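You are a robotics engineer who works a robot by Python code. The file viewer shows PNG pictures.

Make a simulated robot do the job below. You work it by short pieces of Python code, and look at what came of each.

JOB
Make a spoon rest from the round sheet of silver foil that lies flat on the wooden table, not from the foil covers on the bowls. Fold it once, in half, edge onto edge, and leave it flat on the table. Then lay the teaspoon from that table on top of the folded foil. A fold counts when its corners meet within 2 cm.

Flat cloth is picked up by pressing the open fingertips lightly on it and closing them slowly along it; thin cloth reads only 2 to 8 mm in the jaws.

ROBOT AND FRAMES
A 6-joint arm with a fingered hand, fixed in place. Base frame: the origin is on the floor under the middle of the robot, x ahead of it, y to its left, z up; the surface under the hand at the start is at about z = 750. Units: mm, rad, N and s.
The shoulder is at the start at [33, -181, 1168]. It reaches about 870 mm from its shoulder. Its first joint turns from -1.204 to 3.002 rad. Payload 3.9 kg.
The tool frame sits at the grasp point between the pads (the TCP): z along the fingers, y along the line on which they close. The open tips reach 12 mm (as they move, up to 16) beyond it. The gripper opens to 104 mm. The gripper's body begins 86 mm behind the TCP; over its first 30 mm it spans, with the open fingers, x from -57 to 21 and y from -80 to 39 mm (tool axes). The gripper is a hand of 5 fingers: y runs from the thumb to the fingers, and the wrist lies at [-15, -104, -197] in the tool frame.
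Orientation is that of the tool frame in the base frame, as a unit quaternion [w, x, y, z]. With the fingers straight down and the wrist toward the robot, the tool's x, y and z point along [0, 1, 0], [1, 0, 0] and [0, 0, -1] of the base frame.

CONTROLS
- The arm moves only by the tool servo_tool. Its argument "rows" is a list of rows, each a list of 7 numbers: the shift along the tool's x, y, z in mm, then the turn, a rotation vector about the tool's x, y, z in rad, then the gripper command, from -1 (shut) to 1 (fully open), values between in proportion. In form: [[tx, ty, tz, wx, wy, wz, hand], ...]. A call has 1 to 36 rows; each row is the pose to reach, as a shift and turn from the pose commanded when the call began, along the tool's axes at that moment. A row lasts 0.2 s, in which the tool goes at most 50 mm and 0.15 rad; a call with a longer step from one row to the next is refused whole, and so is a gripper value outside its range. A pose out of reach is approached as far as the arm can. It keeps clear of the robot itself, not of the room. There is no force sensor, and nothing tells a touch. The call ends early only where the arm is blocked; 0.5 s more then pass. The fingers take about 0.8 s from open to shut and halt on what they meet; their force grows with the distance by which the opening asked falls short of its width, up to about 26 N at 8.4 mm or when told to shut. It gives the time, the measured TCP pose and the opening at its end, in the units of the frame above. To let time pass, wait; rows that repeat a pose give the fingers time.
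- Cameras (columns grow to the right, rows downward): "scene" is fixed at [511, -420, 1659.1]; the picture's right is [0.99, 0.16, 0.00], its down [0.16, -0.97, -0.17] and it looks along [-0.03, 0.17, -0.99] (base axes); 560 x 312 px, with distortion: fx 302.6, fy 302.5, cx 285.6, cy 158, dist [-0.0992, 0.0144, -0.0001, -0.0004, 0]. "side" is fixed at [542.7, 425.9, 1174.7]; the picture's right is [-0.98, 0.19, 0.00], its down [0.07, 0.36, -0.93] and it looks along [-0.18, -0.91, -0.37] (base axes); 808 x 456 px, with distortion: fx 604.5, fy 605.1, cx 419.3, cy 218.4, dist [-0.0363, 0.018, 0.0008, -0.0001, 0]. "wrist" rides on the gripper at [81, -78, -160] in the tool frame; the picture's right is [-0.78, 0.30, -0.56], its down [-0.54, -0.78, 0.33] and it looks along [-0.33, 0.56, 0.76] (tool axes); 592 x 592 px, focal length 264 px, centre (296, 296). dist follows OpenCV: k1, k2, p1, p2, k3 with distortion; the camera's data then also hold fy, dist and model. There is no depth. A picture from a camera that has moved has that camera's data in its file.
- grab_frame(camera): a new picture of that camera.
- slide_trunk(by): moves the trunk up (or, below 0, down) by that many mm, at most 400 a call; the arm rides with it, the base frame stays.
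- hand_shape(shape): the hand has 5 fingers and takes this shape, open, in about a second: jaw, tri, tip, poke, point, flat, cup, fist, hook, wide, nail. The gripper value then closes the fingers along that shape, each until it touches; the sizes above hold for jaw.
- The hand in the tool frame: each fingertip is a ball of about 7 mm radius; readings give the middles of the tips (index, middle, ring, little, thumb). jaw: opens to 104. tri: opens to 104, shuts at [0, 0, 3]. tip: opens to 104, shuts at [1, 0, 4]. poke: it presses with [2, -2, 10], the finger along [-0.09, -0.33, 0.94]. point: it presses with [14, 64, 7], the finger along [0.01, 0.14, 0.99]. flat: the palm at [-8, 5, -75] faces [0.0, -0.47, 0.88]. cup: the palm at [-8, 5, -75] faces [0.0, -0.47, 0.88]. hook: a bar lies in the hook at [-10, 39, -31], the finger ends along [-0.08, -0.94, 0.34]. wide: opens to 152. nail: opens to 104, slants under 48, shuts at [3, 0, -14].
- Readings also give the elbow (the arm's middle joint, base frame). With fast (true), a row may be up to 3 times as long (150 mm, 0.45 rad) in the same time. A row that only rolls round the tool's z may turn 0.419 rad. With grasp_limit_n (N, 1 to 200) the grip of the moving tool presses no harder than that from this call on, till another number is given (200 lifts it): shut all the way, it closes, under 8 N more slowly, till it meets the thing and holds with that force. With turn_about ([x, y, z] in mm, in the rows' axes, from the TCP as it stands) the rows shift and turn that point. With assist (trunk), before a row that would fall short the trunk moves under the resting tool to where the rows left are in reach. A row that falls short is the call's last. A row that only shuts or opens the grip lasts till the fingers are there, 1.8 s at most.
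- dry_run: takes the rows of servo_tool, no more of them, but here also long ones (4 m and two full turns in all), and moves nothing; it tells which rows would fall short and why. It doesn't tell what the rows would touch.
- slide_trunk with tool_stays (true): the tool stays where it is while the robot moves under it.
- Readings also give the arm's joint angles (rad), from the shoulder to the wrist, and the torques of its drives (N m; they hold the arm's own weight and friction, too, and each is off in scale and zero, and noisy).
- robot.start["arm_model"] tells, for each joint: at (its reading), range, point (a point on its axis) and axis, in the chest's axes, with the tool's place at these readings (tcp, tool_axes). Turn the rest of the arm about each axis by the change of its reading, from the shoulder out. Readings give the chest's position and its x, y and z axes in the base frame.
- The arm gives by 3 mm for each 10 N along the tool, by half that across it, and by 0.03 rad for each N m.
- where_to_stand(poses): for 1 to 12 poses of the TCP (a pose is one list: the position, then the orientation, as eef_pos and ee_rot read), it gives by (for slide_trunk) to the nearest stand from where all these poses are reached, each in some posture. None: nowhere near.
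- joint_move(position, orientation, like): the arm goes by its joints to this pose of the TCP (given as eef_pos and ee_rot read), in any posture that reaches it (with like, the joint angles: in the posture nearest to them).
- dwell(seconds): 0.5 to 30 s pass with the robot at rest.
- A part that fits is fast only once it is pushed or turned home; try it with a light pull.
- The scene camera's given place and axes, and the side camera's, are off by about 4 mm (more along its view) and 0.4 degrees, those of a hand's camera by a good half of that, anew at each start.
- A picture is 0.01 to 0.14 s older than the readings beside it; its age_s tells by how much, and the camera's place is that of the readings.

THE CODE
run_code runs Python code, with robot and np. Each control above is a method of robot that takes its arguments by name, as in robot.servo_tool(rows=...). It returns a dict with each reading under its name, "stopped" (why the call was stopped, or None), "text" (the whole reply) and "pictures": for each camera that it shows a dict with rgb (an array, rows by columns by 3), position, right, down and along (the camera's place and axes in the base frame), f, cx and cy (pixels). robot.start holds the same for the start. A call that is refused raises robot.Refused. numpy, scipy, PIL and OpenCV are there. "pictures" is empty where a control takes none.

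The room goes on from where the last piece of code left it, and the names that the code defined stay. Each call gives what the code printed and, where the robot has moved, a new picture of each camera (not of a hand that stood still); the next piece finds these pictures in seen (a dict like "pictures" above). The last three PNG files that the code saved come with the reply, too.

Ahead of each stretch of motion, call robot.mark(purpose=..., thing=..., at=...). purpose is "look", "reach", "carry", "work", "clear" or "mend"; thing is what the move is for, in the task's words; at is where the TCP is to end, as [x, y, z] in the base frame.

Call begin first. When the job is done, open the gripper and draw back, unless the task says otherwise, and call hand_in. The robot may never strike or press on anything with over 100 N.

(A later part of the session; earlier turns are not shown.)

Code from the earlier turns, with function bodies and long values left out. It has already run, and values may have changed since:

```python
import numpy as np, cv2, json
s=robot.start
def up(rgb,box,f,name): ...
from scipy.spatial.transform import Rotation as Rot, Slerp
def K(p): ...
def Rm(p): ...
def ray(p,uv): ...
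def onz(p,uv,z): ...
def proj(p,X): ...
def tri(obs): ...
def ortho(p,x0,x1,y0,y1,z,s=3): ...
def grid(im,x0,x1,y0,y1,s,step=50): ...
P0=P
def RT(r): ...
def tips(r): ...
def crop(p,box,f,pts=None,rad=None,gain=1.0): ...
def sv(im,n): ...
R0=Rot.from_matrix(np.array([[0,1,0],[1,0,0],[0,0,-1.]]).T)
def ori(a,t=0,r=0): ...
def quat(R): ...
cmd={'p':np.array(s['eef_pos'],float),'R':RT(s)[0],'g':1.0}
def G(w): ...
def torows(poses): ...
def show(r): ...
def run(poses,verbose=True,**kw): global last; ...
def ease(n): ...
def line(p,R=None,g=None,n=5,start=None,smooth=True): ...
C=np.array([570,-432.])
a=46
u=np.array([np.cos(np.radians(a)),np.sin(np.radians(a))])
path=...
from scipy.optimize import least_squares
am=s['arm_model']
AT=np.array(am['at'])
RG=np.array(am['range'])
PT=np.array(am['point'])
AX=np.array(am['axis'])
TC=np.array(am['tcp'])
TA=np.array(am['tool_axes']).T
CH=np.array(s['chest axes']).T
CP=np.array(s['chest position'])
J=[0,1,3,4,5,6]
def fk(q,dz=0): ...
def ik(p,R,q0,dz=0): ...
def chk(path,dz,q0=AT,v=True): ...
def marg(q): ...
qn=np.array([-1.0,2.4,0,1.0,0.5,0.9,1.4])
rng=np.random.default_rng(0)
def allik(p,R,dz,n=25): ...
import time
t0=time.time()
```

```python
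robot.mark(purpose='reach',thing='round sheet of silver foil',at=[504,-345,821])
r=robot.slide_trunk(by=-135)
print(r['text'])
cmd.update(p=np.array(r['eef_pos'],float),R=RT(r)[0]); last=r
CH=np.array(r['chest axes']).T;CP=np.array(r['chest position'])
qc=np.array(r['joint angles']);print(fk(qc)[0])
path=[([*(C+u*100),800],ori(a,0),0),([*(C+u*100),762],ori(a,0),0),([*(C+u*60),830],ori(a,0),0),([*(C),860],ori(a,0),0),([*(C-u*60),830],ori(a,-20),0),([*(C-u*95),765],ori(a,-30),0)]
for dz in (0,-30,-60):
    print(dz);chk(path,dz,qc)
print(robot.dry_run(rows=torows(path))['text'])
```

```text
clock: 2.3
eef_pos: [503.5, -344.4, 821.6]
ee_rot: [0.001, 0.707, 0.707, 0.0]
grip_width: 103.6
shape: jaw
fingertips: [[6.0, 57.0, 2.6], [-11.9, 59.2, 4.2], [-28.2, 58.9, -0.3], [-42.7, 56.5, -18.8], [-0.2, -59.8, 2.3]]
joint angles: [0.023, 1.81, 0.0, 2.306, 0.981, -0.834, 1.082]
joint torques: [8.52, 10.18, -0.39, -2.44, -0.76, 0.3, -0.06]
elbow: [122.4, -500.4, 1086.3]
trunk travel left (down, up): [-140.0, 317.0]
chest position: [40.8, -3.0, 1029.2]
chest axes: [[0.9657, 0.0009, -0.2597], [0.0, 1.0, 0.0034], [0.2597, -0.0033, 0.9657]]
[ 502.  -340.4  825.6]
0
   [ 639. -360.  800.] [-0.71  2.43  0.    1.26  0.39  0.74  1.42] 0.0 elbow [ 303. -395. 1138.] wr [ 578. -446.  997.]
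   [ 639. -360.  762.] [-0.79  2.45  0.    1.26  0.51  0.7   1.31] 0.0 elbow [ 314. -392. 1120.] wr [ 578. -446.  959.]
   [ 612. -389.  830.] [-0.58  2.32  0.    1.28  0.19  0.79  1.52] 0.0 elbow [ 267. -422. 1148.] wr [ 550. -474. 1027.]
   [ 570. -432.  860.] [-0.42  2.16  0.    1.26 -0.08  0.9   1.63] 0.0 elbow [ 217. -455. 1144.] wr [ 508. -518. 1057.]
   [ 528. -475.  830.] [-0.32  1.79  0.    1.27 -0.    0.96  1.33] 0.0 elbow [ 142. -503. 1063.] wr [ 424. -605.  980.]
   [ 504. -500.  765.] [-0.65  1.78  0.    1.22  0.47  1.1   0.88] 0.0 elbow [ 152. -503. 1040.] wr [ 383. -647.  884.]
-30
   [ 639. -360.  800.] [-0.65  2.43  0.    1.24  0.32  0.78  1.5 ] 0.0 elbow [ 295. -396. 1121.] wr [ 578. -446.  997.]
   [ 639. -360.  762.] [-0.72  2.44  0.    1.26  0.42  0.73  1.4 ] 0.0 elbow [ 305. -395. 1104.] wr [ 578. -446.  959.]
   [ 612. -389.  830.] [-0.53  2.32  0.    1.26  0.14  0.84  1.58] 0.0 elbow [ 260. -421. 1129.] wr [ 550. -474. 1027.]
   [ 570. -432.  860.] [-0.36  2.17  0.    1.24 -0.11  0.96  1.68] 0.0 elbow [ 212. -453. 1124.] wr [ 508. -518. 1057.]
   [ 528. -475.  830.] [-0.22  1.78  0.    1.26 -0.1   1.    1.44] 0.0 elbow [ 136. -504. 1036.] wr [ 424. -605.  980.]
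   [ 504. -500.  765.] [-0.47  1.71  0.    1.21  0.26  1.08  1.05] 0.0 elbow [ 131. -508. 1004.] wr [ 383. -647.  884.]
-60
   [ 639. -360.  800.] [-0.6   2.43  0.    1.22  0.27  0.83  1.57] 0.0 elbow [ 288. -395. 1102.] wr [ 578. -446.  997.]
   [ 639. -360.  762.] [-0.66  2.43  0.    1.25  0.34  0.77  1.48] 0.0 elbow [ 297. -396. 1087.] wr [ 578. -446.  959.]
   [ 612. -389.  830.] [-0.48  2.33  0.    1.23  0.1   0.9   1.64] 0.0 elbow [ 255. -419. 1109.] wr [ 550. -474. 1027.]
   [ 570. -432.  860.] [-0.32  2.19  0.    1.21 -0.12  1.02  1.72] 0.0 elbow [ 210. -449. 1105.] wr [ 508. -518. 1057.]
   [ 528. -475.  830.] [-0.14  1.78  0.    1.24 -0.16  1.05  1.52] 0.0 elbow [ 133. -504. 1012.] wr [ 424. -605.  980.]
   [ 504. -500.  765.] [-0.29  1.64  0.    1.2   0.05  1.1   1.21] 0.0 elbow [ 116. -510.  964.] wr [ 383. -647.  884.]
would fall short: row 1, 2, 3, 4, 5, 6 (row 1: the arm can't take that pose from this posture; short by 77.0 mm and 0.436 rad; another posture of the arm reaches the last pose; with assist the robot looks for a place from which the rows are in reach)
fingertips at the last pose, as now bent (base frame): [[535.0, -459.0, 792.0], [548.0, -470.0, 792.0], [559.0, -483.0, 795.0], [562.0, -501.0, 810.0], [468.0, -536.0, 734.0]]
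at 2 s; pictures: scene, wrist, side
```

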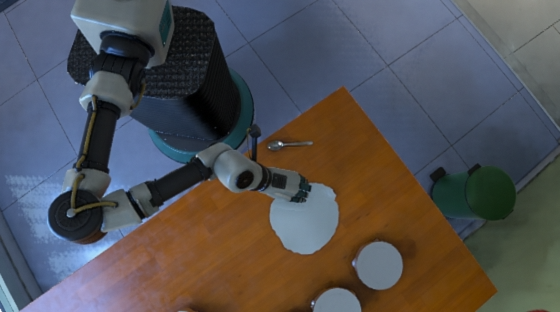

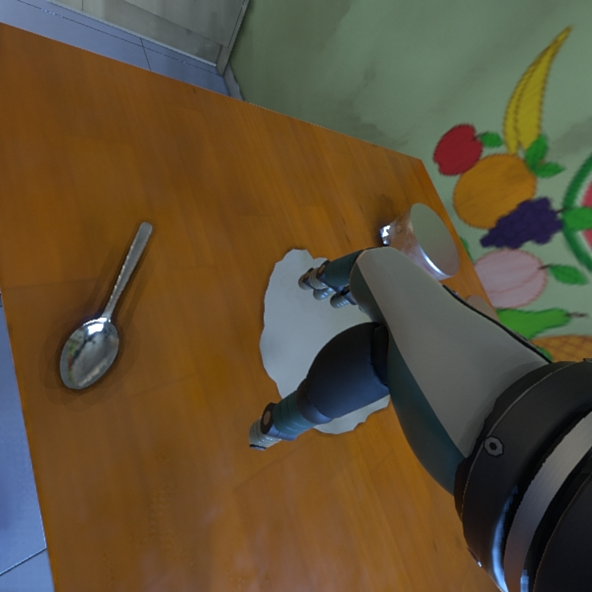

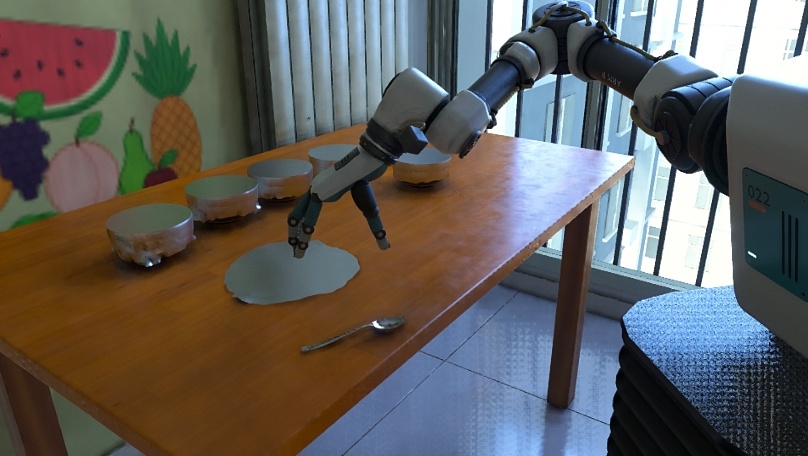

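```python
P1=seen
qc=np.array(last['joint angles'])
qt,e=ik(np.array([*(C+u*100),815]),ori(a,0),np.array([-0.7,2.43,0,1.26,0.39,0.74,1.42]))
off=cmd['p']-fk(qc)[0]
pp=[]
for k in np.linspace(0,1,13)[1:]:
    q=qc+(qt-qc)*k; p,R,_=fk(q); pp.append((p+off*(1-k),R,0))
    print(round(k,2),p+off*(1-k),(R*R0.inv()).as_euler('ZYX',degrees=True), 'lowest tip',(R.apply(np.array(last['fingertips']))+p)[:,2].min().round())
print(robot.dry_run(rows=torows(pp))['text'])
sv(crop(P1['wrist'],(240,230,340,330),9,None,None,1.3),'a')
sv(crop(P0['wrist'],(205,265,305,365),9,None,None,1.3),'b')
```

```text
0.08 [ 529.3 -361.   824.1] [ 0.  -3.4 -0.1] lowest tip 822.0
0.17 [ 553.1 -375.8  827.5] [ 1.  -6.4 -0.3] lowest tip 822.0
0.25 [ 574.6 -388.   831.4] [ 2.9 -9.  -0.8] lowest tip 823.0
0.33 [ 593.7 -396.9  835.2] [  5.8 -11.1  -1.6] lowest tip 824.0
0.42 [ 610.3 -402.1  838.3] [  9.5 -12.5  -2.4] lowest tip 825.0
0.5 [ 624.1 -403.6  840.3] [ 13.9 -13.1  -3.3] lowest tip 826.0
0.58 [ 634.9 -401.7  840.5] [ 18.8 -12.9  -4.1] lowest tip 827.0
0.67 [ 642.5 -396.7  838.9] [ 24.1 -11.8  -4.5] lowest tip 826.0
0.75 [ 646.8 -389.3  835.2] [29.6 -9.8 -4.4] lowest tip 824.0
0.83 [ 647.7 -380.3  829.7] [35.1 -7.1 -3.7] lowest tip 821.0
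0.92 [ 645.1 -370.3  822.8] [40.6 -3.8 -2.2] lowest tip 817.0
1.0 [ 639.5 -360.1  815. ] [46. -0.  0.] lowest tip 811.0
every row is in reach
fingertips at the last pose, as now bent (base frame): [[674.0, -314.0, 813.0], [687.0, -325.0, 812.0], [700.0, -337.0, 816.0], [709.0, -349.0, 834.0], [597.0, -402.0, 814.0]]
at 2 s; pictures: scene, wrist, side, a.png, b.png
```

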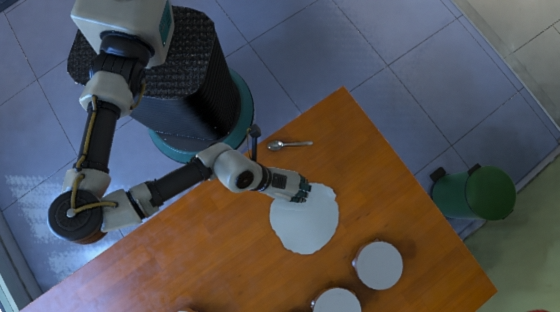

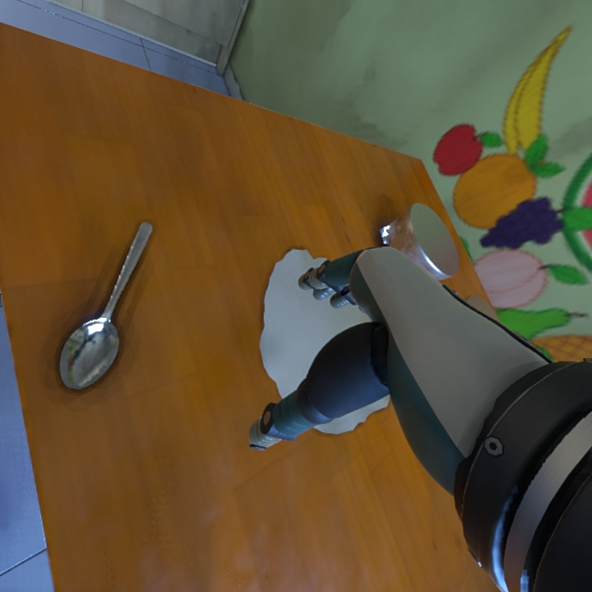

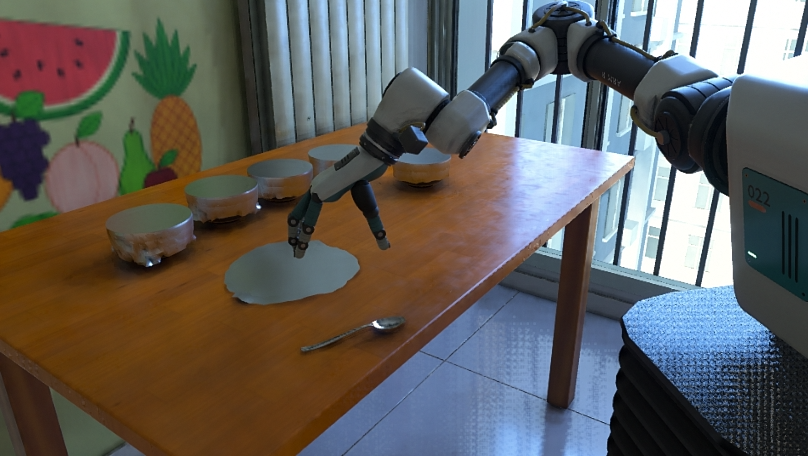

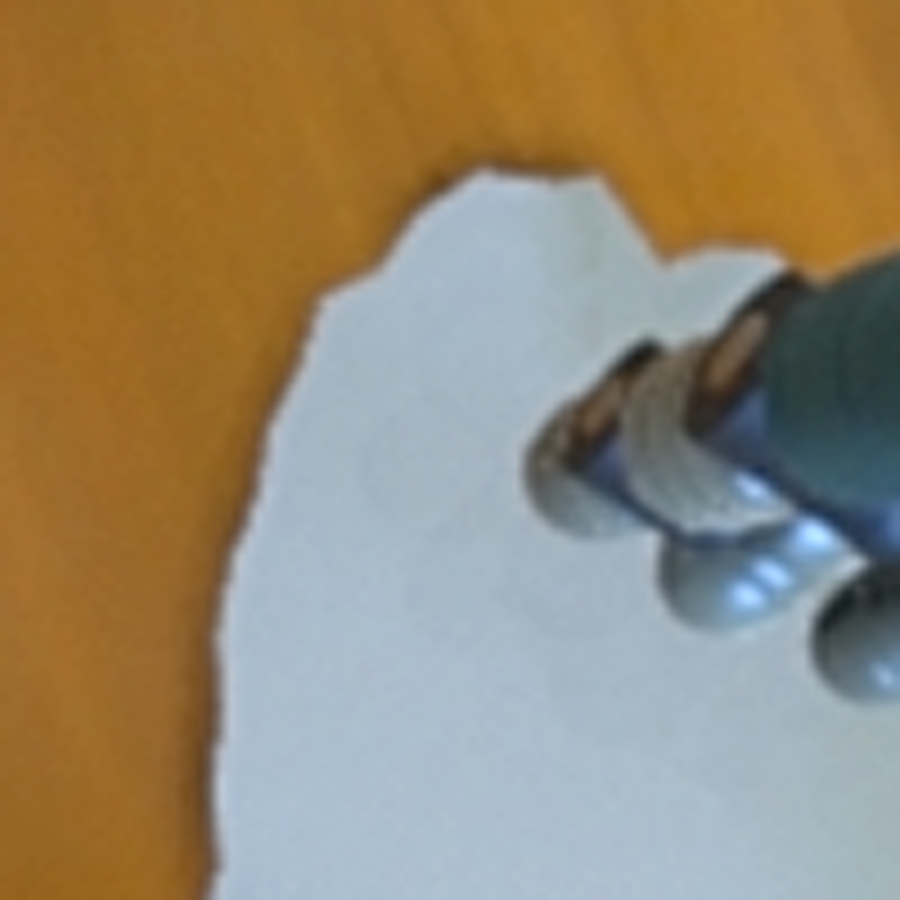

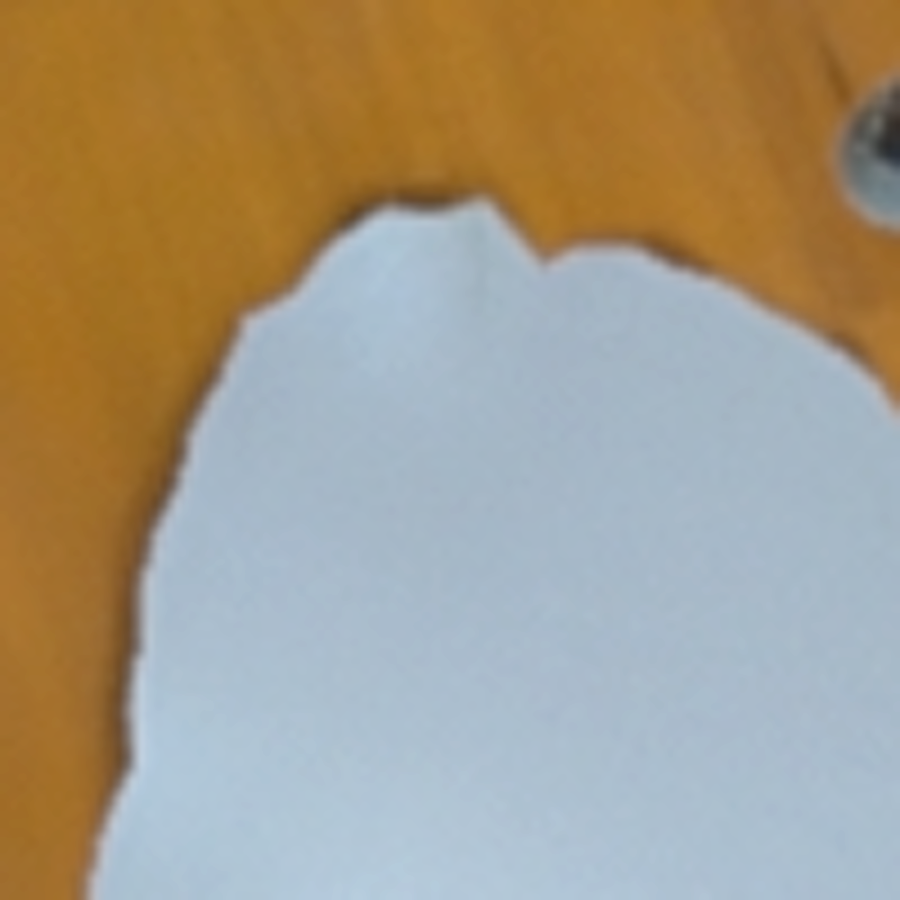

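```python
def px(box,f,x,y): return (box[0]+x/f-.5,box[1]+y/f-.5)
b1=(240,230);b0=(205,265);bs=(215,270)
for nm,p1,p0,ps in [('liptip',(603,177),(487,197),(185,293)),('notch',(665,265),(547,265),(218,250)),('c2',(487,167),(395,203),(365,367)),('c3',(320,298),(245,319),(535,385))]:
    o=[(P1['wrist'],px(b1,9,*p1)),(P0['wrist'],px(b0,9,*p0))]
    print(nm,tri(o),tri(o+[(P0['side'],np.array(px(bs,11,*ps))+[0,3])]))
# table height from wood texture between the two wrist views
def tex(p,box,z,s=2):
    g=cv2.cvtColor(ortho(p,*box,z,s),cv2.COLOR_RGB2GRAY).astype(np.float32)
    return cv2.GaussianBlur(g,(0,0),1.5)-cv2.GaussianBlur(g,(0,0),14)
for box in [(500,700,-320,-250),(420,470,-400,-280),(600,760,-300,-170)]:
    sc=[]
    for z in np.arange(742,762,1.):
        A=tex(P0['wrist'],box,z);B=tex(P1['wrist'],box,z)
        sc.append((round(float(np.corrcoef(A.ravel(),B.ravel())[0,1]),3),z))
    print(box,sorted(sc)[::-1][:4])
sv(grid(ortho(P1['wrist'],400,760,-600,-140,752,2),400,760,-600,-140,2),'a')
```

```text
liptip (array([ 659.8, -353.1,  754.8]), [0.7, 0.7]) (array([ 659.7, -353.1,  755.3]), [0.8, 0.8, 0.6])
notch (array([ 657.6, -369.4,  750.6]), [0.0, 0.0]) (array([ 657. , -369.1,  752.1]), [0.7, 0.3, 1.1])
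c2 (array([ 649.9, -338.5,  752.2]), [0.0, 0.0]) (array([ 641.8, -335.8,  757.3]), [2.3, 4.4, 6.6])
c3 (array([ 615.3, -325.6,  750.4]), [0.2, 0.2]) (array([ 614.6, -325.4,  752.5]), [0.8, 0.4, 1.2])
(500, 700, -320, -250) [(0.831, np.float64(751.0)), (0.831, np.float64(750.0)), (0.822, np.float64(752.0)), (0.82, np.float64(749.0))]
(420, 470, -400, -280) [(0.125, np.float64(749.0)), (0.123, np.float64(752.0)), (0.123, np.float64(751.0)), (0.123, np.float64(750.0))]
(600, 760, -300, -170) [(0.77, np.float64(751.0)), (0.768, np.float64(750.0)), (0.761, np.float64(752.0)), (0.753, np.float64(749.0))]
at 2 s; pictures: a.png
```

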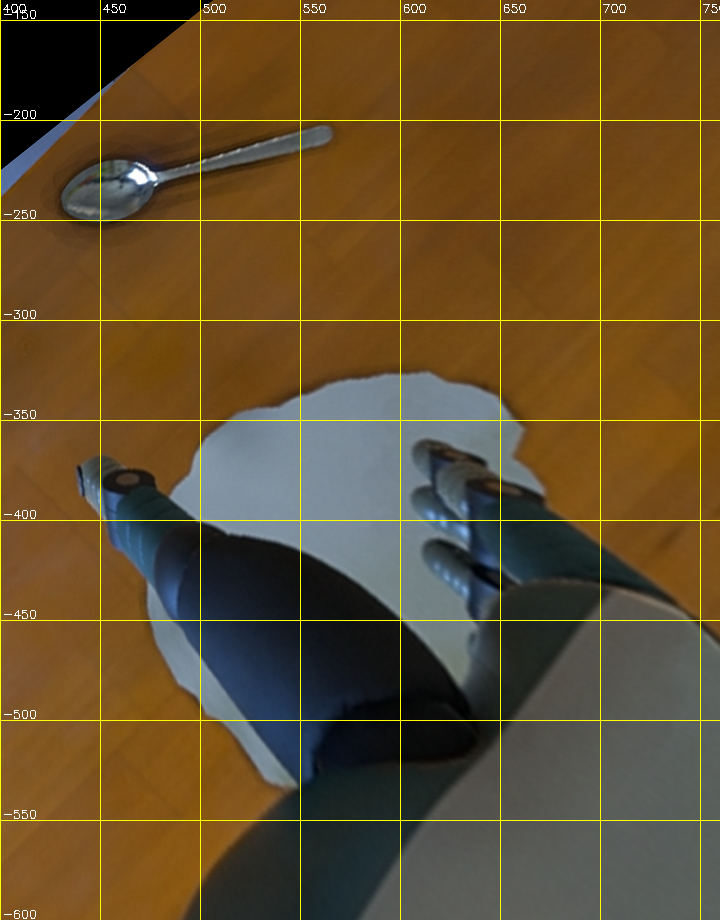

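```python
from scipy.spatial import cKDTree
BX=(440,720,-580,-290);S=3
def foilmask(p,z=751.5,box=BX,s=S):
    im=ortho(p,*box,z,s).astype(np.float32)
    v=(im[...,2]-im[...,0])/(im.sum(2)+1)
    return im,v
def outline(p,thr=-0.16,z=751.5,box=BX,s=S):
    im,v=foilmask(p,z,box,s)
    m=(cv2.GaussianBlur(v,(0,0),1.5)>thr).astype(np.uint8)
    c=max(cv2.findContours(m,cv2.RETR_EXTERNAL,cv2.CHAIN_APPROX_NONE)[0],key=len)[:,0,:]
    return np.c_[box[0]+c[:,0]/s,box[3]-c[:,1]/s]
oS=outline(P0['side']);oC=outline(P1['scene']);oW=outline(P0['wrist']);oW1=outline(P1['wrist'])
import matplotlib
```

```text
Traceback (most recent call last):
  File "code11", line 14, in <module>
    import matplotlib
ModuleNotFoundError: No module named 'matplotlib'
at 2 s; pictures: none, as the robot has not moved
```

```python
def icp(A,B,t0):
    t=np.array(t0,float);T=cKDTree(B)
    for i in range(40):
        d,j=T.query(A+t);k=d<3.0
        t+=np.mean(B[j[k]]-(A[k]+t),0)
    return t,k.mean()
W=np.r_[oW,oW1]
tS=icp(oS,W,[-1,15]);tC=icp(oC,W,[8,0]);print(tS,tC)
im=np.full((870,840,3),255,np.uint8)
def dr(im,pts,col,box=BX,s=S):
    for x,y in pts: cv2.circle(im,(int((x-box[0])*s),int((box[3]-y)*s)),1,col,-1)
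dr(im,oS+tS[0],(255,0,0));dr(im,oC+tC[0],(0,160,0));dr(im,oW,(0,0,255));dr(im,oW1,(0,0,0))
sv(grid(im,*BX,S),'a')
O=oS+tS[0]
M=cv2.moments(O.astype(np.float32));Cc=np.array([M['m10'],M['m01']])/M['m00'];print(Cc,np.sqrt(abs(M['m00'])/np.pi))
T=cKDTree(O)
for a_ in range(0,91,6):
    u_=np.array([np.cos(np.radians(a_)),np.sin(np.radians(a_))]);d=(O-Cc)@u_
    mir=O-2*d[:,None]*u_;e=T.query(mir)[0]
    print(a_,round(d.max(),1),round(d.min(),1),round(e.mean(),1),round(e.max(),1))
```

```text
(array([ 0.2, 13.9]), np.float64(0.7927350427350427)) (array([ 9. , -0.7]), np.float64(0.5694319206492335))
[ 578.6 -431.1] 105.29725485728117
0 100.2 -106.4 4.6 15.1
6 101.1 -106.1 4.2 9.8
12 102.2 -105.9 3.7 13.7
18 103.1 -105.0 3.6 14.2
24 105.5 -103.9 4.6 14.1
30 108.6 -103.4 5.2 14.9
36 110.7 -102.8 6.0 14.0
42 112.8 -103.9 6.6 13.4
48 114.4 -108.2 6.7 15.0
54 115.5 -111.5 6.0 17.6
60 116.1 -113.5 4.7 15.7
66 115.5 -114.3 3.8 10.6
72 114.1 -113.9 2.9 7.7
78 113.2 -112.3 2.2 10.4
84 111.0 -110.2 2.8 13.3
90 107.6 -111.4 4.0 14.2
at 2 s; pictures: a.png
```

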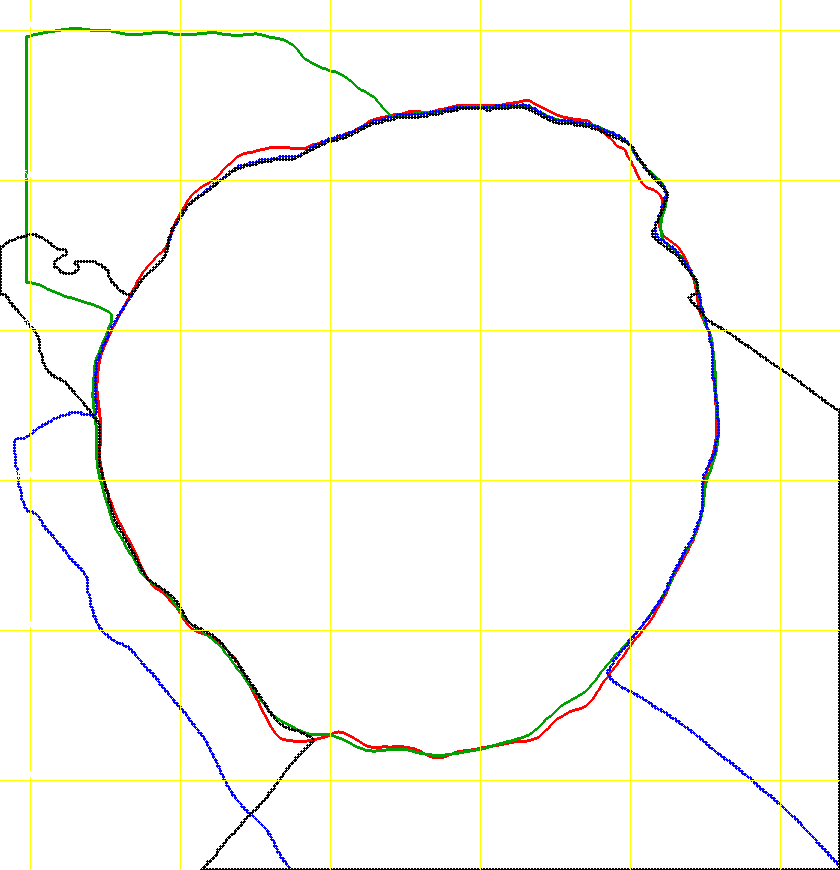

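```python
# best outline: wrist where seen, else scene
def polar(o,c): 
    d=o-c; return np.degrees(np.arctan2(d[:,1],d[:,0]))%360,np.hypot(*d.T)
th=np.arange(0,360,1.)
def rad(o):
    t,rr=polar(o,Cc);return np.array([np.min(rr[np.abs((t-x+180)%360-180)<0.7],initial=999) for x in th])
rW,rW1,rC,rS=rad(oW),rad(oW1),rad(oC+tC[0]),rad(O)
rr=np.where((th<178)|(th>312),rW,rC)
O2=Cc+rr[:,None]*np.c_[np.cos(np.radians(th)),np.sin(np.radians(th))]
M=cv2.moments(O2.astype(np.float32));C2=np.array([M['m10'],M['m01']])/M['m00']
print(C2,'pca',np.degrees(0.5*np.arctan2(2*M['mu11'],M['mu20']-M['mu02'])),cv2.minAreaRect(O2.astype(np.float32)))
Od=np.concatenate([O2+(np.roll(O2,-1,0)-O2)*k for k in (0,.25,.5,.75)]);T=cKDTree(Od)
for a_ in range(-45,135,5):
    u_=np.array([np.cos(np.radians(a_)),np.sin(np.radians(a_))]);d=(O2-C2)@u_
    mir=O2-2*d[:,None]*u_;e=T.query(mir)[0]
    print(a_,round(d.max()-d.min(),1),round(e.mean(),1),round(e.max(),1),' rim height proxy',round(float(((rW-rS)[a_%360])/max(0.3,abs(u_[1]))),1))
for a_,q0 in ((72,np.array([-0.7,2.43,0,1.26,0.39,0.74,1.42])),(-18,qc),(-18,np.array([-0.7,2.43,0,1.26,0.39,0.74,1.42]))):
    u_=np.array([np.cos(np.radians(a_)),np.sin(np.radians(a_))])
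    pa=[([*(C2+u_*100),800],ori(a_,0),0),([*(C2+u_*100),762],ori(a_,0),0),([*(C2+u_*60),830],ori(a_,0),0),([*(C2),860],ori(a_,0),0),([*(C2-u_*60),830],ori(a_,-15),0),([*(C2-u_*100),765],ori(a_,-15),0),([*(C2-u_*100),765],ori(a_,-30),0)]
    print(a_);chk(pa,0,q0)
print('spoon');chk([([495,-224,762],ori(104,t,r_),0) for t in (0,-10) for r_ in (-15,0,15)],0,np.array([-0.7,2.43,0,1.26,0.39,0.74,1.0]))
```

```text
[ 578.5 -430.9] pca 68.41984879809672 ((579.029541015625, -436.57574462890625), (209.16659545898438, 209.9730224609375), 18.35051918029785)
-45 207.9 3.7 14.5  rim height proxy -1.6
-40 206.0 3.1 10.8  rim height proxy -1.8
-35 204.1 3.3 9.0  rim height proxy -1.2
-30 203.4 4.0 10.6  rim height proxy -1.4
-25 204.6 4.8 11.4  rim height proxy -2.3
-20 206.3 5.4 13.4  rim height proxy -1.5
-15 207.3 5.7 15.5  rim height proxy -1.7
-10 207.5 5.7 18.4  rim height proxy -1.7
-5 208.2 5.6 18.7  rim height proxy 0.8
0 207.6 5.0 13.9  rim height proxy 1.7
5 207.1 4.6 13.6  rim height proxy 0.6
10 208.1 4.6 16.5  rim height proxy -1.3
15 208.4 4.4 13.3  rim height proxy -1.2
20 210.2 4.3 10.7  rim height proxy 1.7
25 213.2 4.8 10.6  rim height proxy 1.6
30 214.8 5.1 11.6  rim height proxy -0.3
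35 216.1 5.6 12.3  rim height proxy -2.5
40 215.8 6.0 14.2  rim height proxy -2.2
45 217.8 6.3 17.2  rim height proxy 6.0
50 221.4 6.7 18.3  rim height proxy 3.7
55 223.7 6.2 15.7  rim height proxy 3.1
60 224.5 5.4 13.2  rim height proxy -1.1
65 223.9 4.5 9.4  rim height proxy -1.8
70 222.4 3.2 8.8  rim height proxy -1.7
75 221.0 2.2 6.9  rim height proxy -0.2
80 220.6 2.5 7.3  rim height proxy -0.6
85 218.6 3.6 10.6  rim height proxy -0.5
90 216.6 4.5 13.4  rim height proxy -0.9
95 214.4 5.3 15.8  rim height proxy -0.6
100 212.4 5.9 16.8  rim height proxy -0.2
105 211.0 6.6 17.6  rim height proxy 0.5
110 210.7 6.8 18.8  rim height proxy -0.4
115 212.0 6.5 16.8  rim height proxy -3.1
120 212.0 5.9 16.7  rim height proxy -4.3
125 210.5 5.1 15.0  rim height proxy -3.1
130 209.1 4.4 12.8  rim height proxy -1.9
72
   [ 609. -336.  800.] [-0.75  2.47  0.    1.18  0.34  1.04  1.13] 0.0 elbow [ 315. -385. 1132.] wr [ 591. -440.  997.]
   [ 609. -336.  762.] [-0.83  2.48  0.    1.17  0.4   1.    1.05] 0.0 elbow [ 325. -383. 1113.] wr [ 591. -440.  959.]
   [ 597. -374.  830.] [-0.7   2.4   0.    1.1   0.24  1.15  1.16] 0.0 elbow [ 296. -403. 1135.] wr [ 579. -478. 1027.]
   [ 578. -431.  860.] [-0.68  2.32  0.    0.95  0.16  1.33  1.16] 0.0 elbow [ 278. -423. 1128.] wr [ 560. -535. 1057.]
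   [ 560. -488.  830.] [-1.1   2.25  0.    0.5   0.6   1.71  0.97] 0.0 elbow [ 288. -438. 1033.] wr [ 527. -637.  994.]
   [ 548. -526.  765.] [-1.15  2.19  0.    0.59  0.6   1.58  0.83] 19.9 elbow [ 272. -450. 1021.] wr [ 495. -656.  938.]
   [ 548. -526.  765.] [-1.15  2.13  0.    0.7   0.76  1.62  0.75] 41.2 elbow [ 258. -460. 1018.] wr [ 464. -671.  910.]
-18
   [ 674. -462.  800.] [-0.65  2.57  0.    1.45  1.87 -0.19  0.94] 0.1 elbow [ 316. -360. 1167.] wr [ 570. -444.  997.]
   [ 674. -462.  762.] [-0.73  2.52  0.    1.44  1.46 -0.13  1.31] 0.0 elbow [ 320. -373. 1141.] wr [ 570. -444.  959.]
   [ 636. -449.  830.] [-0.44  2.42  0.    1.67  1.43 -0.3   1.24] 0.0 elbow [ 262. -399. 1190.] wr [ 532. -431. 1027.]
   [ 578. -431.  860.] [-0.17  2.21  0.    1.93  1.24 -0.56  1.27] 0.0 elbow [ 188. -445. 1188.] wr [ 474. -413. 1057.]
   [ 521. -412.  830.] [ 0.18  1.28  0.    2.26  0.52 -1.22  1.08] 7.3 elbow [ 101. -498.  925.] wr [ 380. -373.  995.]
   [ 483. -400.  765.] [-0.08  1.22  0.    2.31  0.25 -1.16  1.21] 14.8 elbow [  69. -491.  902.] wr [ 347. -351.  927.]
   [ 483. -400.  765.] [-0.29  1.18  0.    2.27 -0.29 -0.99  1.52] 15.1 elbow [  39. -487.  898.] wr [ 309. -338.  878.]
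-18
   [ 674. -462.  800.] [-0.65  2.57  0.    1.45  1.87 -0.19  0.94] 0.1 elbow [ 316. -360. 1167.] wr [ 570. -444.  997.]
   [ 674. -462.  762.] [-0.73  2.52  0.    1.44  1.46 -0.13  1.31] 0.0 elbow [ 320. -373. 1141.] wr [ 570. -444.  959.]
   [ 636. -449.  830.] [-0.44  2.42  0.    1.67  1.43 -0.3   1.24] 0.0 elbow [ 262. -399. 1190.] wr [ 532. -431. 1027.]
   [ 578. -431.  860.] [-0.17  2.21  0.    1.93  1.24 -0.56  1.27] 0.0 elbow [ 188. -445. 1188.] wr [ 474. -413. 1057.]
   [ 521. -412.  830.] [ 0.18  1.28  0.    2.26  0.52 -1.22  1.08] 7.3 elbow [ 101. -498.  925.] wr [ 380. -373.  995.]
   [ 483. -400.  765.] [-0.08  1.22  0.    2.31  0.25 -1.16  1.21] 14.8 elbow [  69. -491.  902.] wr [ 347. -351.  927.]
   [ 483. -400.  765.] [-0.29  1.18  0.    2.27 -0.29 -0.99  1.52] 15.1 elbow [  39. -487.  898.] wr [ 309. -338.  878.]
spoon
   [ 495 -224  762] [-0.53  2.36  0.    1.86  0.16  0.65  0.57] 0.0 elbow [ 267. -412. 1165.] wr [ 485. -334.  956.]
   [ 495 -224  762] [-0.63  2.54  0.    1.67  0.17  0.92  0.79] 0.0 elbow [ 309. -367. 1170.] wr [ 535. -322.  959.]
   [ 495 -224  762] [-0.69  2.57  0.    1.55  0.15  1.11  0.94] 25.1 elbow [ 322. -360. 1156.] wr [ 555. -334.  951.]
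   [ 495 -224  762] [-0.59  2.33  0.    1.79  0.3   0.82  0.45] 0.0 elbow [ 269. -420. 1147.] wr [ 493. -365.  935.]
   [ 495 -224  762] [-0.7   2.5   0.    1.6   0.29  1.07  0.67] 0.0 elbow [ 313. -377. 1149.] wr [ 543. -353.  938.]
   [ 495 -224  762] [-0.78  2.57  0.    1.45  0.26  1.28  0.84] 17.8 elbow [ 333. -360. 1134.] wr [ 570. -355.  930.]
at 2 s; pictures: none, as the robot has not moved
```

```python
def enh(p,box=BX,s=3,z=752,sg=2.5,sb=25,gain=18):
    im,v=foilmask(p,z,box,s)
    g=im.mean(2)
    m=np.zeros(g.shape,np.uint8);cv2.fillPoly(m,[np.c_[(O2[:,0]-box[0])*s,(box[3]-O2[:,1])*s].astype(np.int32)],1)
    m=m*((g>75)&(v>-0.05));m=cv2.erode(m.astype(np.uint8),np.ones((9,9))).astype(np.float32)
    bl=lambda x,sig: cv2.GaussianBlur(x*m,(0,0),sig)/(cv2.GaussianBlur(m,(0,0),sig)+1e-6)
    return (np.clip(128+gain*(bl(g,sg)-bl(g,sb)),0,255)*m).astype(np.uint8)
sv(enh(P0['wrist'],gain=30),'a');sv(enh(P0['side'],gain=30),'b');sv(enh(P1['scene'],gain=30),'c')
```

```text
at 2 s; pictures: a.png, b.png, c.png
```

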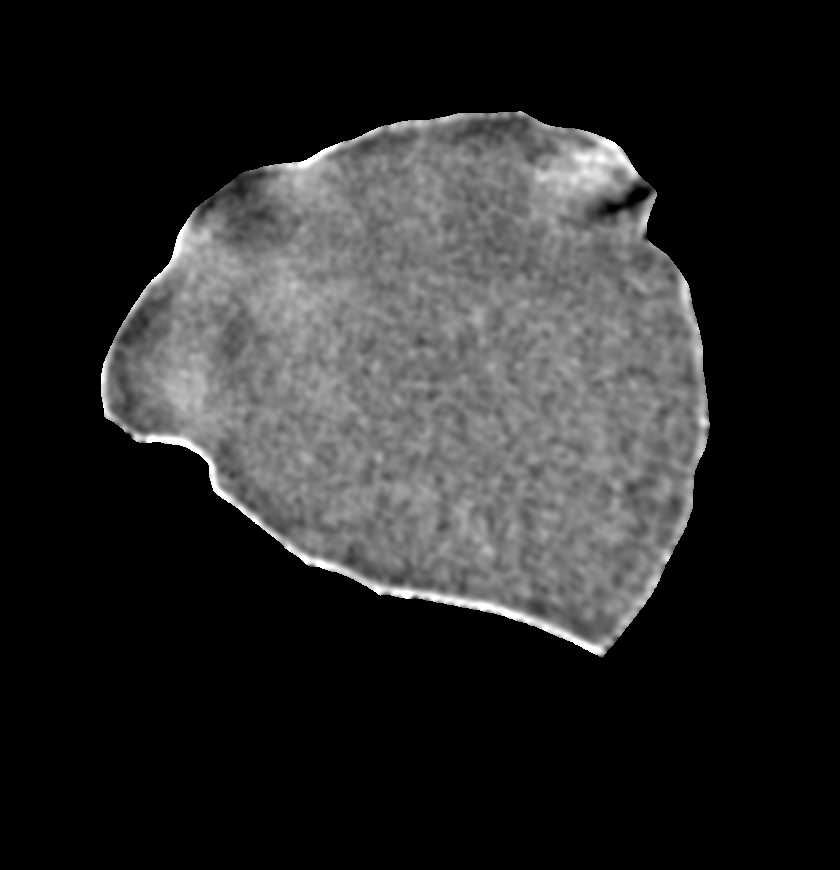

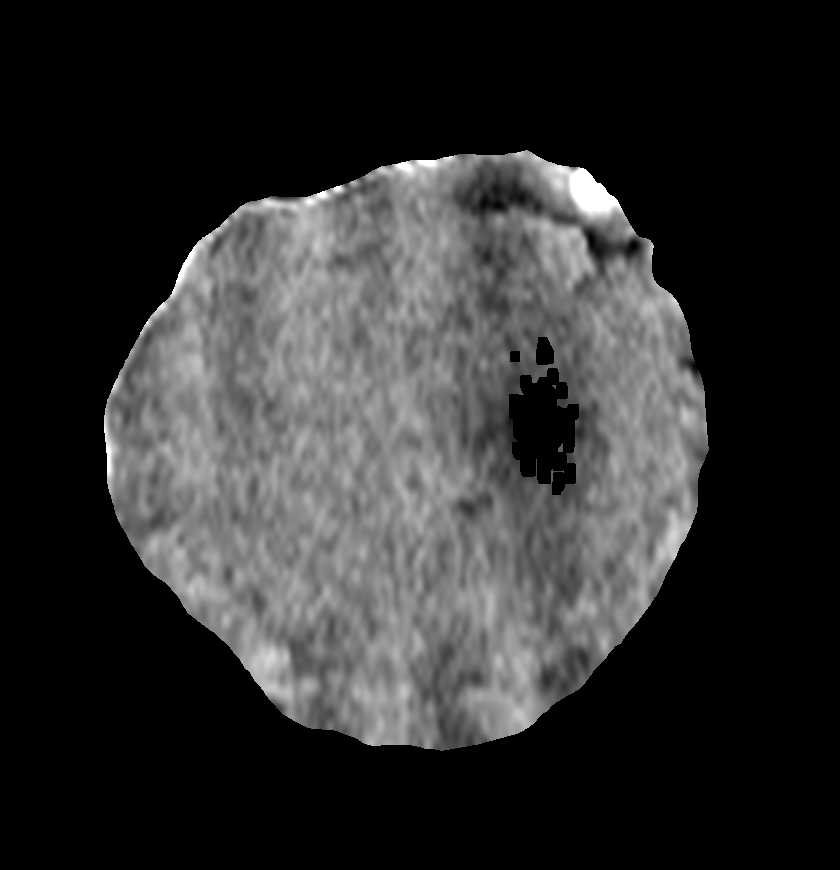

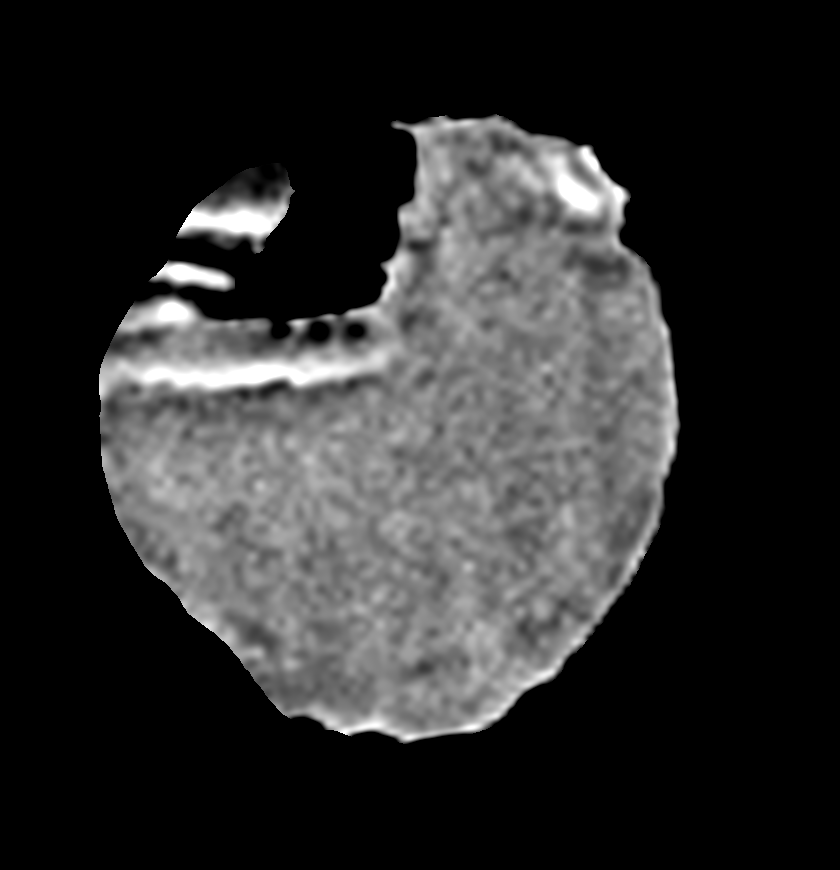

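```python
a=20;u=np.array([np.cos(np.radians(a)),np.sin(np.radians(a))]);v=np.array([-u[1],u[0]])
d=(O2-C2)@u;e_=(O2-C2)@v
print('u range',d.min(),d.max(),'v range',e_.min(),e_.max())
for vv in range(-90,91,15):
    k=np.abs(e_-vv)<1.5
    print(vv,round(d[k&(d>0)].mean(),1),round(d[k&(d<0)].mean(),1),'mid',round((d[k&(d>0)].mean()+d[k&(d<0)].mean())/2,1))
def W(su,sv_,z): return np.array([*(C2+u*su+v*sv_),z])
pa=[(W(95,0,800),ori(a,0),0),(W(95,0,762),ori(a,0),0),(W(95,0,762),ori(a,10),0),(W(75,0,810),ori(a,5),0),(W(45,0,840),ori(a,0),0),(W(0,0,855),ori(a,-5),0),(W(-45,0,835),ori(a,-15),0),(W(-80,0,795),ori(a,-25),0),(W(-95,0,765),ori(a,-30),0)]
for dz in (0,40):
    print(dz);chk(pa,dz,np.array([-0.7,2.43,0,1.26,0.39,0.74,1.42]))
```

```text
u range -105.74257218197135 104.43333812359367 v range -110.503628245399 100.22201283555471
-90 45.9 -59.4 mid -6.7
-75 65.1 -77.4 mid -6.2
-60 79.5 -82.1 mid -1.3
-45 88.1 -87.4 mid 0.3
-30 95.9 -95.4 mid 0.2
-15 99.5 -102.6 mid -1.5
0 102.3 -105.2 mid -1.5
15 103.6 -105.0 mid -0.7
30 97.2 -102.0 mid -2.4
45 104.2 -97.1 mid 3.6
60 99.0 -88.1 mid 5.5
75 86.1 -70.2 mid 7.9
90 60.8 -51.1 mid 4.8
0
   [ 668. -398.  800.] [-0.7   2.42  0.    1.26  0.36  0.47  1.8 ] 0.0 elbow [ 300. -398. 1138.] wr [ 575. -448.  997.]
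   [ 668. -398.  762.] [-0.78  2.44  0.    1.28  0.56  0.41  1.62] 0.0 elbow [ 312. -394. 1122.] wr [ 575. -448.  959.]
   [ 668. -398.  762.] [-0.87  2.52  0.    1.04  0.22  0.63  2.02] 0.0 elbow [ 334. -373. 1109.] wr [ 608. -436.  974.]
   [ 649. -405.  810.] [-0.66  2.41  0.    1.21  0.11  0.57  2.02] 0.0 elbow [ 293. -401. 1145.] wr [ 572. -449. 1016.]
   [ 621. -416.  840.] [-0.48  2.26  0.    1.36 -0.06  0.51  2.06] 0.0 elbow [ 242. -435. 1156.] wr [ 528. -465. 1037.]
   [ 578. -431.  855.] [-0.25  2.02  0.    1.46 -0.43  0.52  2.22] 0.0 elbow [ 175. -478. 1131.] wr [ 470. -487. 1042.]
   [ 536. -446.  835.] [ 0.2   1.5   0.    1.48 -1.11  0.75  2.44] 10.1 elbow [ 107. -510.  994.] wr [ 412. -515. 1002.]
   [ 503. -458.  795.] [-0.02  1.44  0.    1.4  -0.61  0.65  1.9 ] 45.0 elbow [  95. -508.  970.] wr [ 395. -560.  930.]
   [ 489. -463.  765.] [-0.19  1.39  0.    1.43 -0.15  0.6   1.41] 49.2 elbow [  79. -506.  953.] wr [ 367. -579.  867.]
40
   [ 668. -398.  800.] [-0.79  2.44  0.    1.28  0.57  0.41  1.61] 0.0 elbow [ 312. -393. 1161.] wr [ 575. -448.  997.]
   [ 668. -398.  762.] [-0.87  2.47  0.    1.29  0.82  0.38  1.39] 0.0 elbow [ 326. -385. 1143.] wr [ 575. -448.  959.]
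   [ 668. -398.  762.] [-0.96  2.53  0.    1.03  0.33  0.58  1.93] 0.0 elbow [ 343. -370. 1126.] wr [ 608. -436.  974.]
   [ 649. -405.  810.] [-0.75  2.42  0.    1.23  0.25  0.49  1.9 ] 0.0 elbow [ 304. -399. 1167.] wr [ 572. -449. 1016.]
   [ 621. -416.  840.] [-0.56  2.26  0.    1.39  0.08  0.43  1.91] 0.0 elbow [ 253. -436. 1181.] wr [ 528. -465. 1037.]
   [ 578. -431.  855.] [-0.35  2.01  0.    1.49 -0.32  0.42  2.09] 0.0 elbow [ 184. -479. 1159.] wr [ 470. -487. 1042.]
   [ 536. -446.  835.] [ 0.07  1.49  0.    1.49 -1.03  0.62  2.34] 6.3 elbow [ 102. -510. 1027.] wr [ 407. -514. 1000.]
   [ 503. -458.  795.] [-0.16  1.41  0.    1.46 -0.41  0.51  1.66] 33.9 elbow [  84. -507.  999.] wr [ 379. -553.  922.]
   [ 489. -463.  765.] [-0.3   1.35  0.    1.52  0.06  0.48  1.14] 33.0 elbow [  66. -503.  984.] wr [ 348. -565.  867.]
at 2 s; pictures: none, as the robot has not moved
```

```python
CH1,CP1=CH.copy(),CP.copy();CH0=np.array(s['chest axes']).T;CP0=np.array(s['chest position'])
def settrunk(h):
    global CH,CP
    k=h/-135.
    CP=CP0+(CP1-CP0)*k
    CH=(Rot.from_rotvec((Rot.from_matrix(CH1)*Rot.from_matrix(CH0).inv()).as_rotvec()*k)*Rot.from_matrix(CH0)).as_matrix()
def track(path,q0):
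    q=q0.copy();E=[];Q=[]
    for p,R,g in path:
        q,e=ik(np.array(p,float),R,q);E.append(e);Q.append(q)
    return np.array(E),np.array(Q)
def foldpath(t0,t1,ya=0,n=14,H=85):
    out=[]
    for k in np.linspace(0,1,n):
        out.append((W(95*np.cos(np.pi*k),0,762+H*np.sin(np.pi*k)),ori(a+ya*k,t0+(t1-t0)*k),0))
    return out
t0=time.time()
for h in (-135,-70):
    settrunk(h)
    sols=allik(W(95,0,762),ori(a,0),0,12)
    for q0 in sols:
        if q0[1]<1.5: continue
        print(h,np.array2string(q0,precision=2))
        for t1,ya in ((0,0),(-10,0),(-20,0),(-30,0),(-20,12),(-30,12),(-30,20)):
            E,Q=track(foldpath(0,t1,ya),q0)
            print('    ',t1,ya,'maxerr',E.max().round(1),'maxstep',np.abs(np.diff(Q,axis=0)).max().round(2),np.array2string(Q[-1],precision=2))
settrunk(-135);print(time.time()-t0)
```

```text
-70 [-1.11  2.55  0.    1.13  0.94  0.45  1.37]
     0 0 maxerr 0.0 maxstep 0.19 [-0.62  1.83  0.    1.51 -0.31  0.32  1.88]
     -10 0 maxerr 0.0 maxstep 0.37 [-0.54  1.65  0.    1.57 -0.16  0.26  1.58]
     -20 0 maxerr 4.7 maxstep 0.34 [-0.28  1.32  0.    1.49 -0.57  0.39  1.71]
     -30 0 maxerr 11.1 maxstep 0.56 [-0.39  1.3   0.    1.61  0.16  0.32  0.98]
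     -20 12 maxerr 0.0 maxstep 0.38 [-0.68  1.71  0.    1.56  0.51  0.51  0.82]
     -30 12 maxerr 0.0 maxstep 0.42 [-0.78  1.74  0.    1.57  0.88  0.7   0.49]
     -30 20 maxerr 0.0 maxstep 0.24 [-0.94  1.88  0.    1.43  0.89  0.93  0.53]
7.475934982299805
at 2 s; pictures: none, as the robot has not moved
```

```python
seed=np.array([-0.78,2.44,0,1.28,0.56,0.41,1.62])
for h in (-135,-100,-40):
    settrunk(h)
    q0,e=ik(W(95,0,762),ori(a,0),seed)
    print(h,np.array2string(q0,precision=2),round(e,1))
    for t1,ya in ((0,0),(-10,0),(-20,0),(-30,0),(-20,6),(-20,12),(-30,12)):
        E,Q=track(foldpath(0,t1,ya),q0)
        print('    ',t1,ya,'maxerr',E.max().round(1),'maxstep',np.abs(np.diff(Q,axis=0)).max().round(2),np.array2string(Q[-1],precision=2))
settrunk(-135)
print('q6<0 branch')
for t1 in (0,-10,-20,-30):
    q,e=ik(W(-95,0,762),ori(a,t1),qc);print(t1,round(e,1),np.array2string(q,precision=2))
    E,Q=track(foldpath(0,t1,0)[::-1],q);print('   ',E.round(0),np.array2string(Q[:,5],precision=2),np.array2string(Q[:,4],precision=2))
```

```text
-135 [-0.78  2.44  0.    1.28  0.56  0.41  1.62] 0.0
     0 0 maxerr 8.3 maxstep 0.22 [ 0.08  1.52  0.    1.47 -1.24  0.85  2.52]
     -10 0 maxerr 27.3 maxstep 0.4 [ 0.01  1.49  0.    1.43 -1.02  0.74  2.3 ]
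     -20 0 maxerr 42.5 maxstep 0.39 [-0.09  1.44  0.    1.4  -0.65  0.64  1.92]
     -30 0 maxerr 52.0 maxstep 0.41 [-0.2   1.39  0.    1.43 -0.14  0.59  1.39]
     -20 6 maxerr 34.6 maxstep 0.32 [-0.09  1.44  0.    1.37 -0.58  0.72  1.78]
     -20 12 maxerr 26.0 maxstep 0.35 [-0.09  1.43  0.    1.35 -0.53  0.8   1.68]
     -30 12 maxerr 31.9 maxstep 0.54 [-0.19  1.4   0.    1.36 -0.17  0.8   1.33]
-100 [-0.95  2.5   0.    1.22  0.79  0.42  1.45] 0.0
     0 0 maxerr 0.0 maxstep 0.19 [-0.33  1.7   0.    1.48 -0.83  0.51  2.28]
     -10 0 maxerr 11.7 maxstep 0.39 [-0.16  1.47  0.    1.46 -0.92  0.56  2.18]
     -20 0 maxerr 24.3 maxstep 0.51 [-0.25  1.42  0.    1.48 -0.49  0.45  1.72]
     -30 0 maxerr 30.8 maxstep 0.48 [-0.32  1.35  0.    1.53  0.03  0.43  1.17]
     -20 6 maxerr 16.9 maxstep 0.35 [-0.25  1.42  0.    1.44 -0.44  0.55  1.62]
     -20 12 maxerr 8.7 maxstep 0.3 [-0.24  1.42  0.    1.42 -0.42  0.64  1.54]
     -30 12 maxerr 14.5 maxstep 0.48 [-0.32  1.38  0.    1.45 -0.05  0.65  1.18]
-40 [-1.15  2.57  0.    1.23  1.22  0.38  1.09] 22.7
     0 0 maxerr 22.7 maxstep 0.41 [-0.82  1.95  0.    1.6   0.49  0.18  1.18]
     -10 0 maxerr 22.7 maxstep 0.75 [-0.76  1.91  0.    1.74  1.41  0.19  0.23]
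     -20 0 maxerr 22.7 maxstep 0.49 [-0.8   1.86  0.    1.74  1.49  0.39  0.09]
     -30 0 maxerr 22.7 maxstep 0.32 [-0.93  1.89  0.    1.7   1.55  0.7   0.05]
     -20 6 maxerr 22.7 maxstep 0.28 [-0.87  1.88  0.    1.65  1.2   0.5   0.33]
     -20 12 maxerr 22.7 maxstep 0.22 [-0.95  1.93  0.    1.55  1.04  0.64  0.46]
     -30 12 maxerr 22.7 maxstep 0.19 [-1.09  1.98  0.    1.5   1.25  0.91  0.31]
q6<0 branch
0 16.7 [ 0.09  1.58  0.    1.85  1.63 -0.81 -0.12]
    [17. 17. 13.  4.  0.  0.  0.  7. 19. 29. 40.  0.  0.  0.] [-0.81 -0.87 -0.91 -0.93 -0.63 -0.46 -0.44 -0.4  -0.33 -0.26 -0.17  0.46  0.44  0.41] [1.63 1.64 1.63 1.61 1.89 2.3  2.74 2.86 2.86 2.86 2.86 0.31 0.43 0.56]
-10 36.0 [-0.01  1.67  0.    1.76  1.97 -0.6  -0.41]
    [36. 36. 31. 21.  8.  0.  0.  7. 20. 30. 39.  0.  0.  0.] [-0.6  -0.7  -0.77 -0.81 -0.82 -0.51 -0.36 -0.34 -0.26 -0.2  -0.14  0.43  0.42  0.41] [1.97 1.87 1.79 1.72 1.65 1.91 2.61 2.86 2.86 2.86 2.86 0.36 0.47 0.56]
-20 45.5 [-0.17  1.79  0.    1.56  2.86 -0.48 -1.23]
    [46. 48. 45. 36. 23.  6.  0.  7. 20. 31. 39.  0.  0.  0.] [-0.48 -0.52 -0.57 -0.65 -0.7  -0.71 -0.32 -0.28 -0.21 -0.15 -0.1   0.4   0.41  0.41] [2.86 2.68 2.34 1.98 1.78 1.65 2.25 2.86 2.86 2.86 2.86 0.43 0.51 0.56]
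-30 48.1 [-0.2   1.39  0.    1.43 -0.14  0.59  1.39]
    [48. 52. 49. 41. 27.  9.  0.  0.  0.  0.  0.  0.  0.  0.] [0.59 0.65 0.69 0.71 0.71 0.69 0.46 0.37 0.33 0.33 0.34 0.37 0.39 0.41] [-0.14 -0.38 -0.61 -0.8  -0.95 -1.05 -0.64 -0.27  0.02  0.26  0.42  0.51  0.55  0.56]
at 2 s; pictures: none, as the robot has not moved
```

```python
def foldpath(t0,t1,r_=0,n=12,H=85,y0=0):
    return [(W(95*np.cos(np.pi*k),0,762+H*np.sin(np.pi*k)),ori(a+y0*(1-2*k),t0+(t1-t0)*k,r_),0) for k in np.linspace(0,1,n)]
t0=time.time()
for h in (-135,-100,-75):
    settrunk(h)
    for r_,y0 in ((0,0),(0,-6),(8,0),(15,0),(-8,0),(-15,0)):
        q0,e=ik(W(95,0,762),ori(a+y0,0,r_),seed)
        o=[]
        for t1 in (-12,-28):
            E,Q=track(foldpath(0,t1,r_,y0=y0),q0)
            o.append((t1,float(E.max().round(1)),float(np.abs(np.diff(Q,axis=0)).max().round(2)),round(min(marg(q) for q in Q),2),float(Q[:,5].min().round(2))))
        print(h,r_,y0,np.array2string(q0,precision=2),round(e,1),o)
settrunk(-135);print(time.time()-t0, ori(20,0,10).apply([1,0,0])*100)
```

```text
-135 0 0 [-0.78  2.44  0.    1.28  0.56  0.41  1.62] 0.0 [(-12, 30.6, 0.33, 0.13, 0.41), (-28, 50.6, 0.42, 0.13, 0.34)]
-135 0 -6 [-0.76  2.44  0.    1.34  0.55  0.31  1.71] 0.0 [(-12, 24.7, 0.32, 0.13, 0.31), (-28, 42.2, 0.38, 0.13, 0.29)]
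-135 8 0 [-0.86  2.44  0.    1.14  0.59  0.62  1.7 ] 0.0 [(-12, 19.3, 0.48, 0.13, 0.59), (-28, 36.0, 0.59, 0.13, 0.51)]
-135 15 0 [-0.95  2.45  0.    0.99  0.64  0.81  1.76] 0.0 [(-12, 8.9, 0.31, 0.12, 0.72), (-28, 22.4, 0.33, 0.12, 0.65)]
-135 -8 0 [-0.72  2.45  0.    1.43  0.65  0.2   1.45] 0.0 [(-12, 39.8, 0.38, 0.11, 0.2), (-28, 63.4, 0.48, 0.11, 0.16)]
-135 -15 0 [-0.7   2.47  0.    1.48  0.55  0.07  1.5 ] 6.3 [(-12, 44.5, 0.47, 0.09, 0.06), (-28, 71.5, 0.76, 0.09, 0.03)]
-100 0 0 [-0.95  2.5   0.    1.22  0.79  0.42  1.45] 0.0 [(-12, 14.5, 0.37, 0.07, 0.36), (-28, 30.3, 0.59, 0.07, 0.26)]
-100 0 -6 [-0.92  2.5   0.    1.3   0.88  0.31  1.45] 0.0 [(-12, 9.3, 0.28, 0.06, 0.31), (-28, 22.7, 0.48, 0.06, 0.22)]
-100 8 0 [-1.04  2.49  0.    1.05  0.74  0.64  1.61] 0.0 [(-12, 3.8, 0.31, 0.08, 0.53), (-28, 16.7, 0.42, 0.08, 0.45)]
-100 15 0 [-1.15  2.5   0.    0.86  0.77  0.84  1.72] 0.0 [(-12, 0.0, 0.22, 0.0, 0.62), (-28, 3.7, 0.25, 0.0, 0.6)]
-100 -8 0 [-0.88  2.55  0.    1.41  1.22  0.2   0.97] 0.0 [(-12, 22.9, 0.42, 0.02, 0.16), (-28, 44.7, 0.5, 0.0, -0.19)]
-100 -15 0 [-0.87  2.57  0.    1.41  1.11  0.12  1.04] 14.0 [(-12, 37.2, 1.72, 0.0, -0.77), (-28, 50.5, 0.53, 0.0, 0.04)]
-75 0 0 [-1.08  2.54  0.    1.15  0.92  0.44  1.38] 0.0 [(-12, 0.5, 0.29, 0.03, 0.31), (-28, 13.1, 0.58, 0.03, 0.2)]
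-75 0 -6 [-1.05  2.55  0.    1.23  1.04  0.33  1.35] 0.0 [(-12, 0.0, 0.42, 0.01, 0.29), (-28, 7.5, 0.58, 0.01, 0.18)]
-75 8 0 [-1.15  2.52  0.    1.01  0.85  0.63  1.54] 4.4 [(-12, 4.4, 0.32, 0.0, 0.41), (-28, 4.4, 0.34, 0.0, 0.41)]
-75 15 0 [-1.15  2.5   0.    1.01  0.87  0.69  1.58] 17.3 [(-12, 17.3, 0.24, 0.0, 0.58), (-28, 17.3, 0.36, 0.0, 0.59)]
-75 -8 0 [-1.02  2.57  0.    1.29  1.13  0.27  1.09] 6.0 [(-12, 23.7, 0.64, 0.0, -0.14), (-28, 26.5, 0.45, 0.0, -0.09)]
-75 -15 0 [-1.    2.57  0.    1.3   0.98  0.2   1.18] 21.3 [(-12, 34.0, 0.52, 0.0, 0.0), (-28, 30.2, 0.58, 0.0, 0.15)]
29.96826434135437 [-33.7  92.5  17.4]
at 2 s; pictures: none, as the robot has not moved
```

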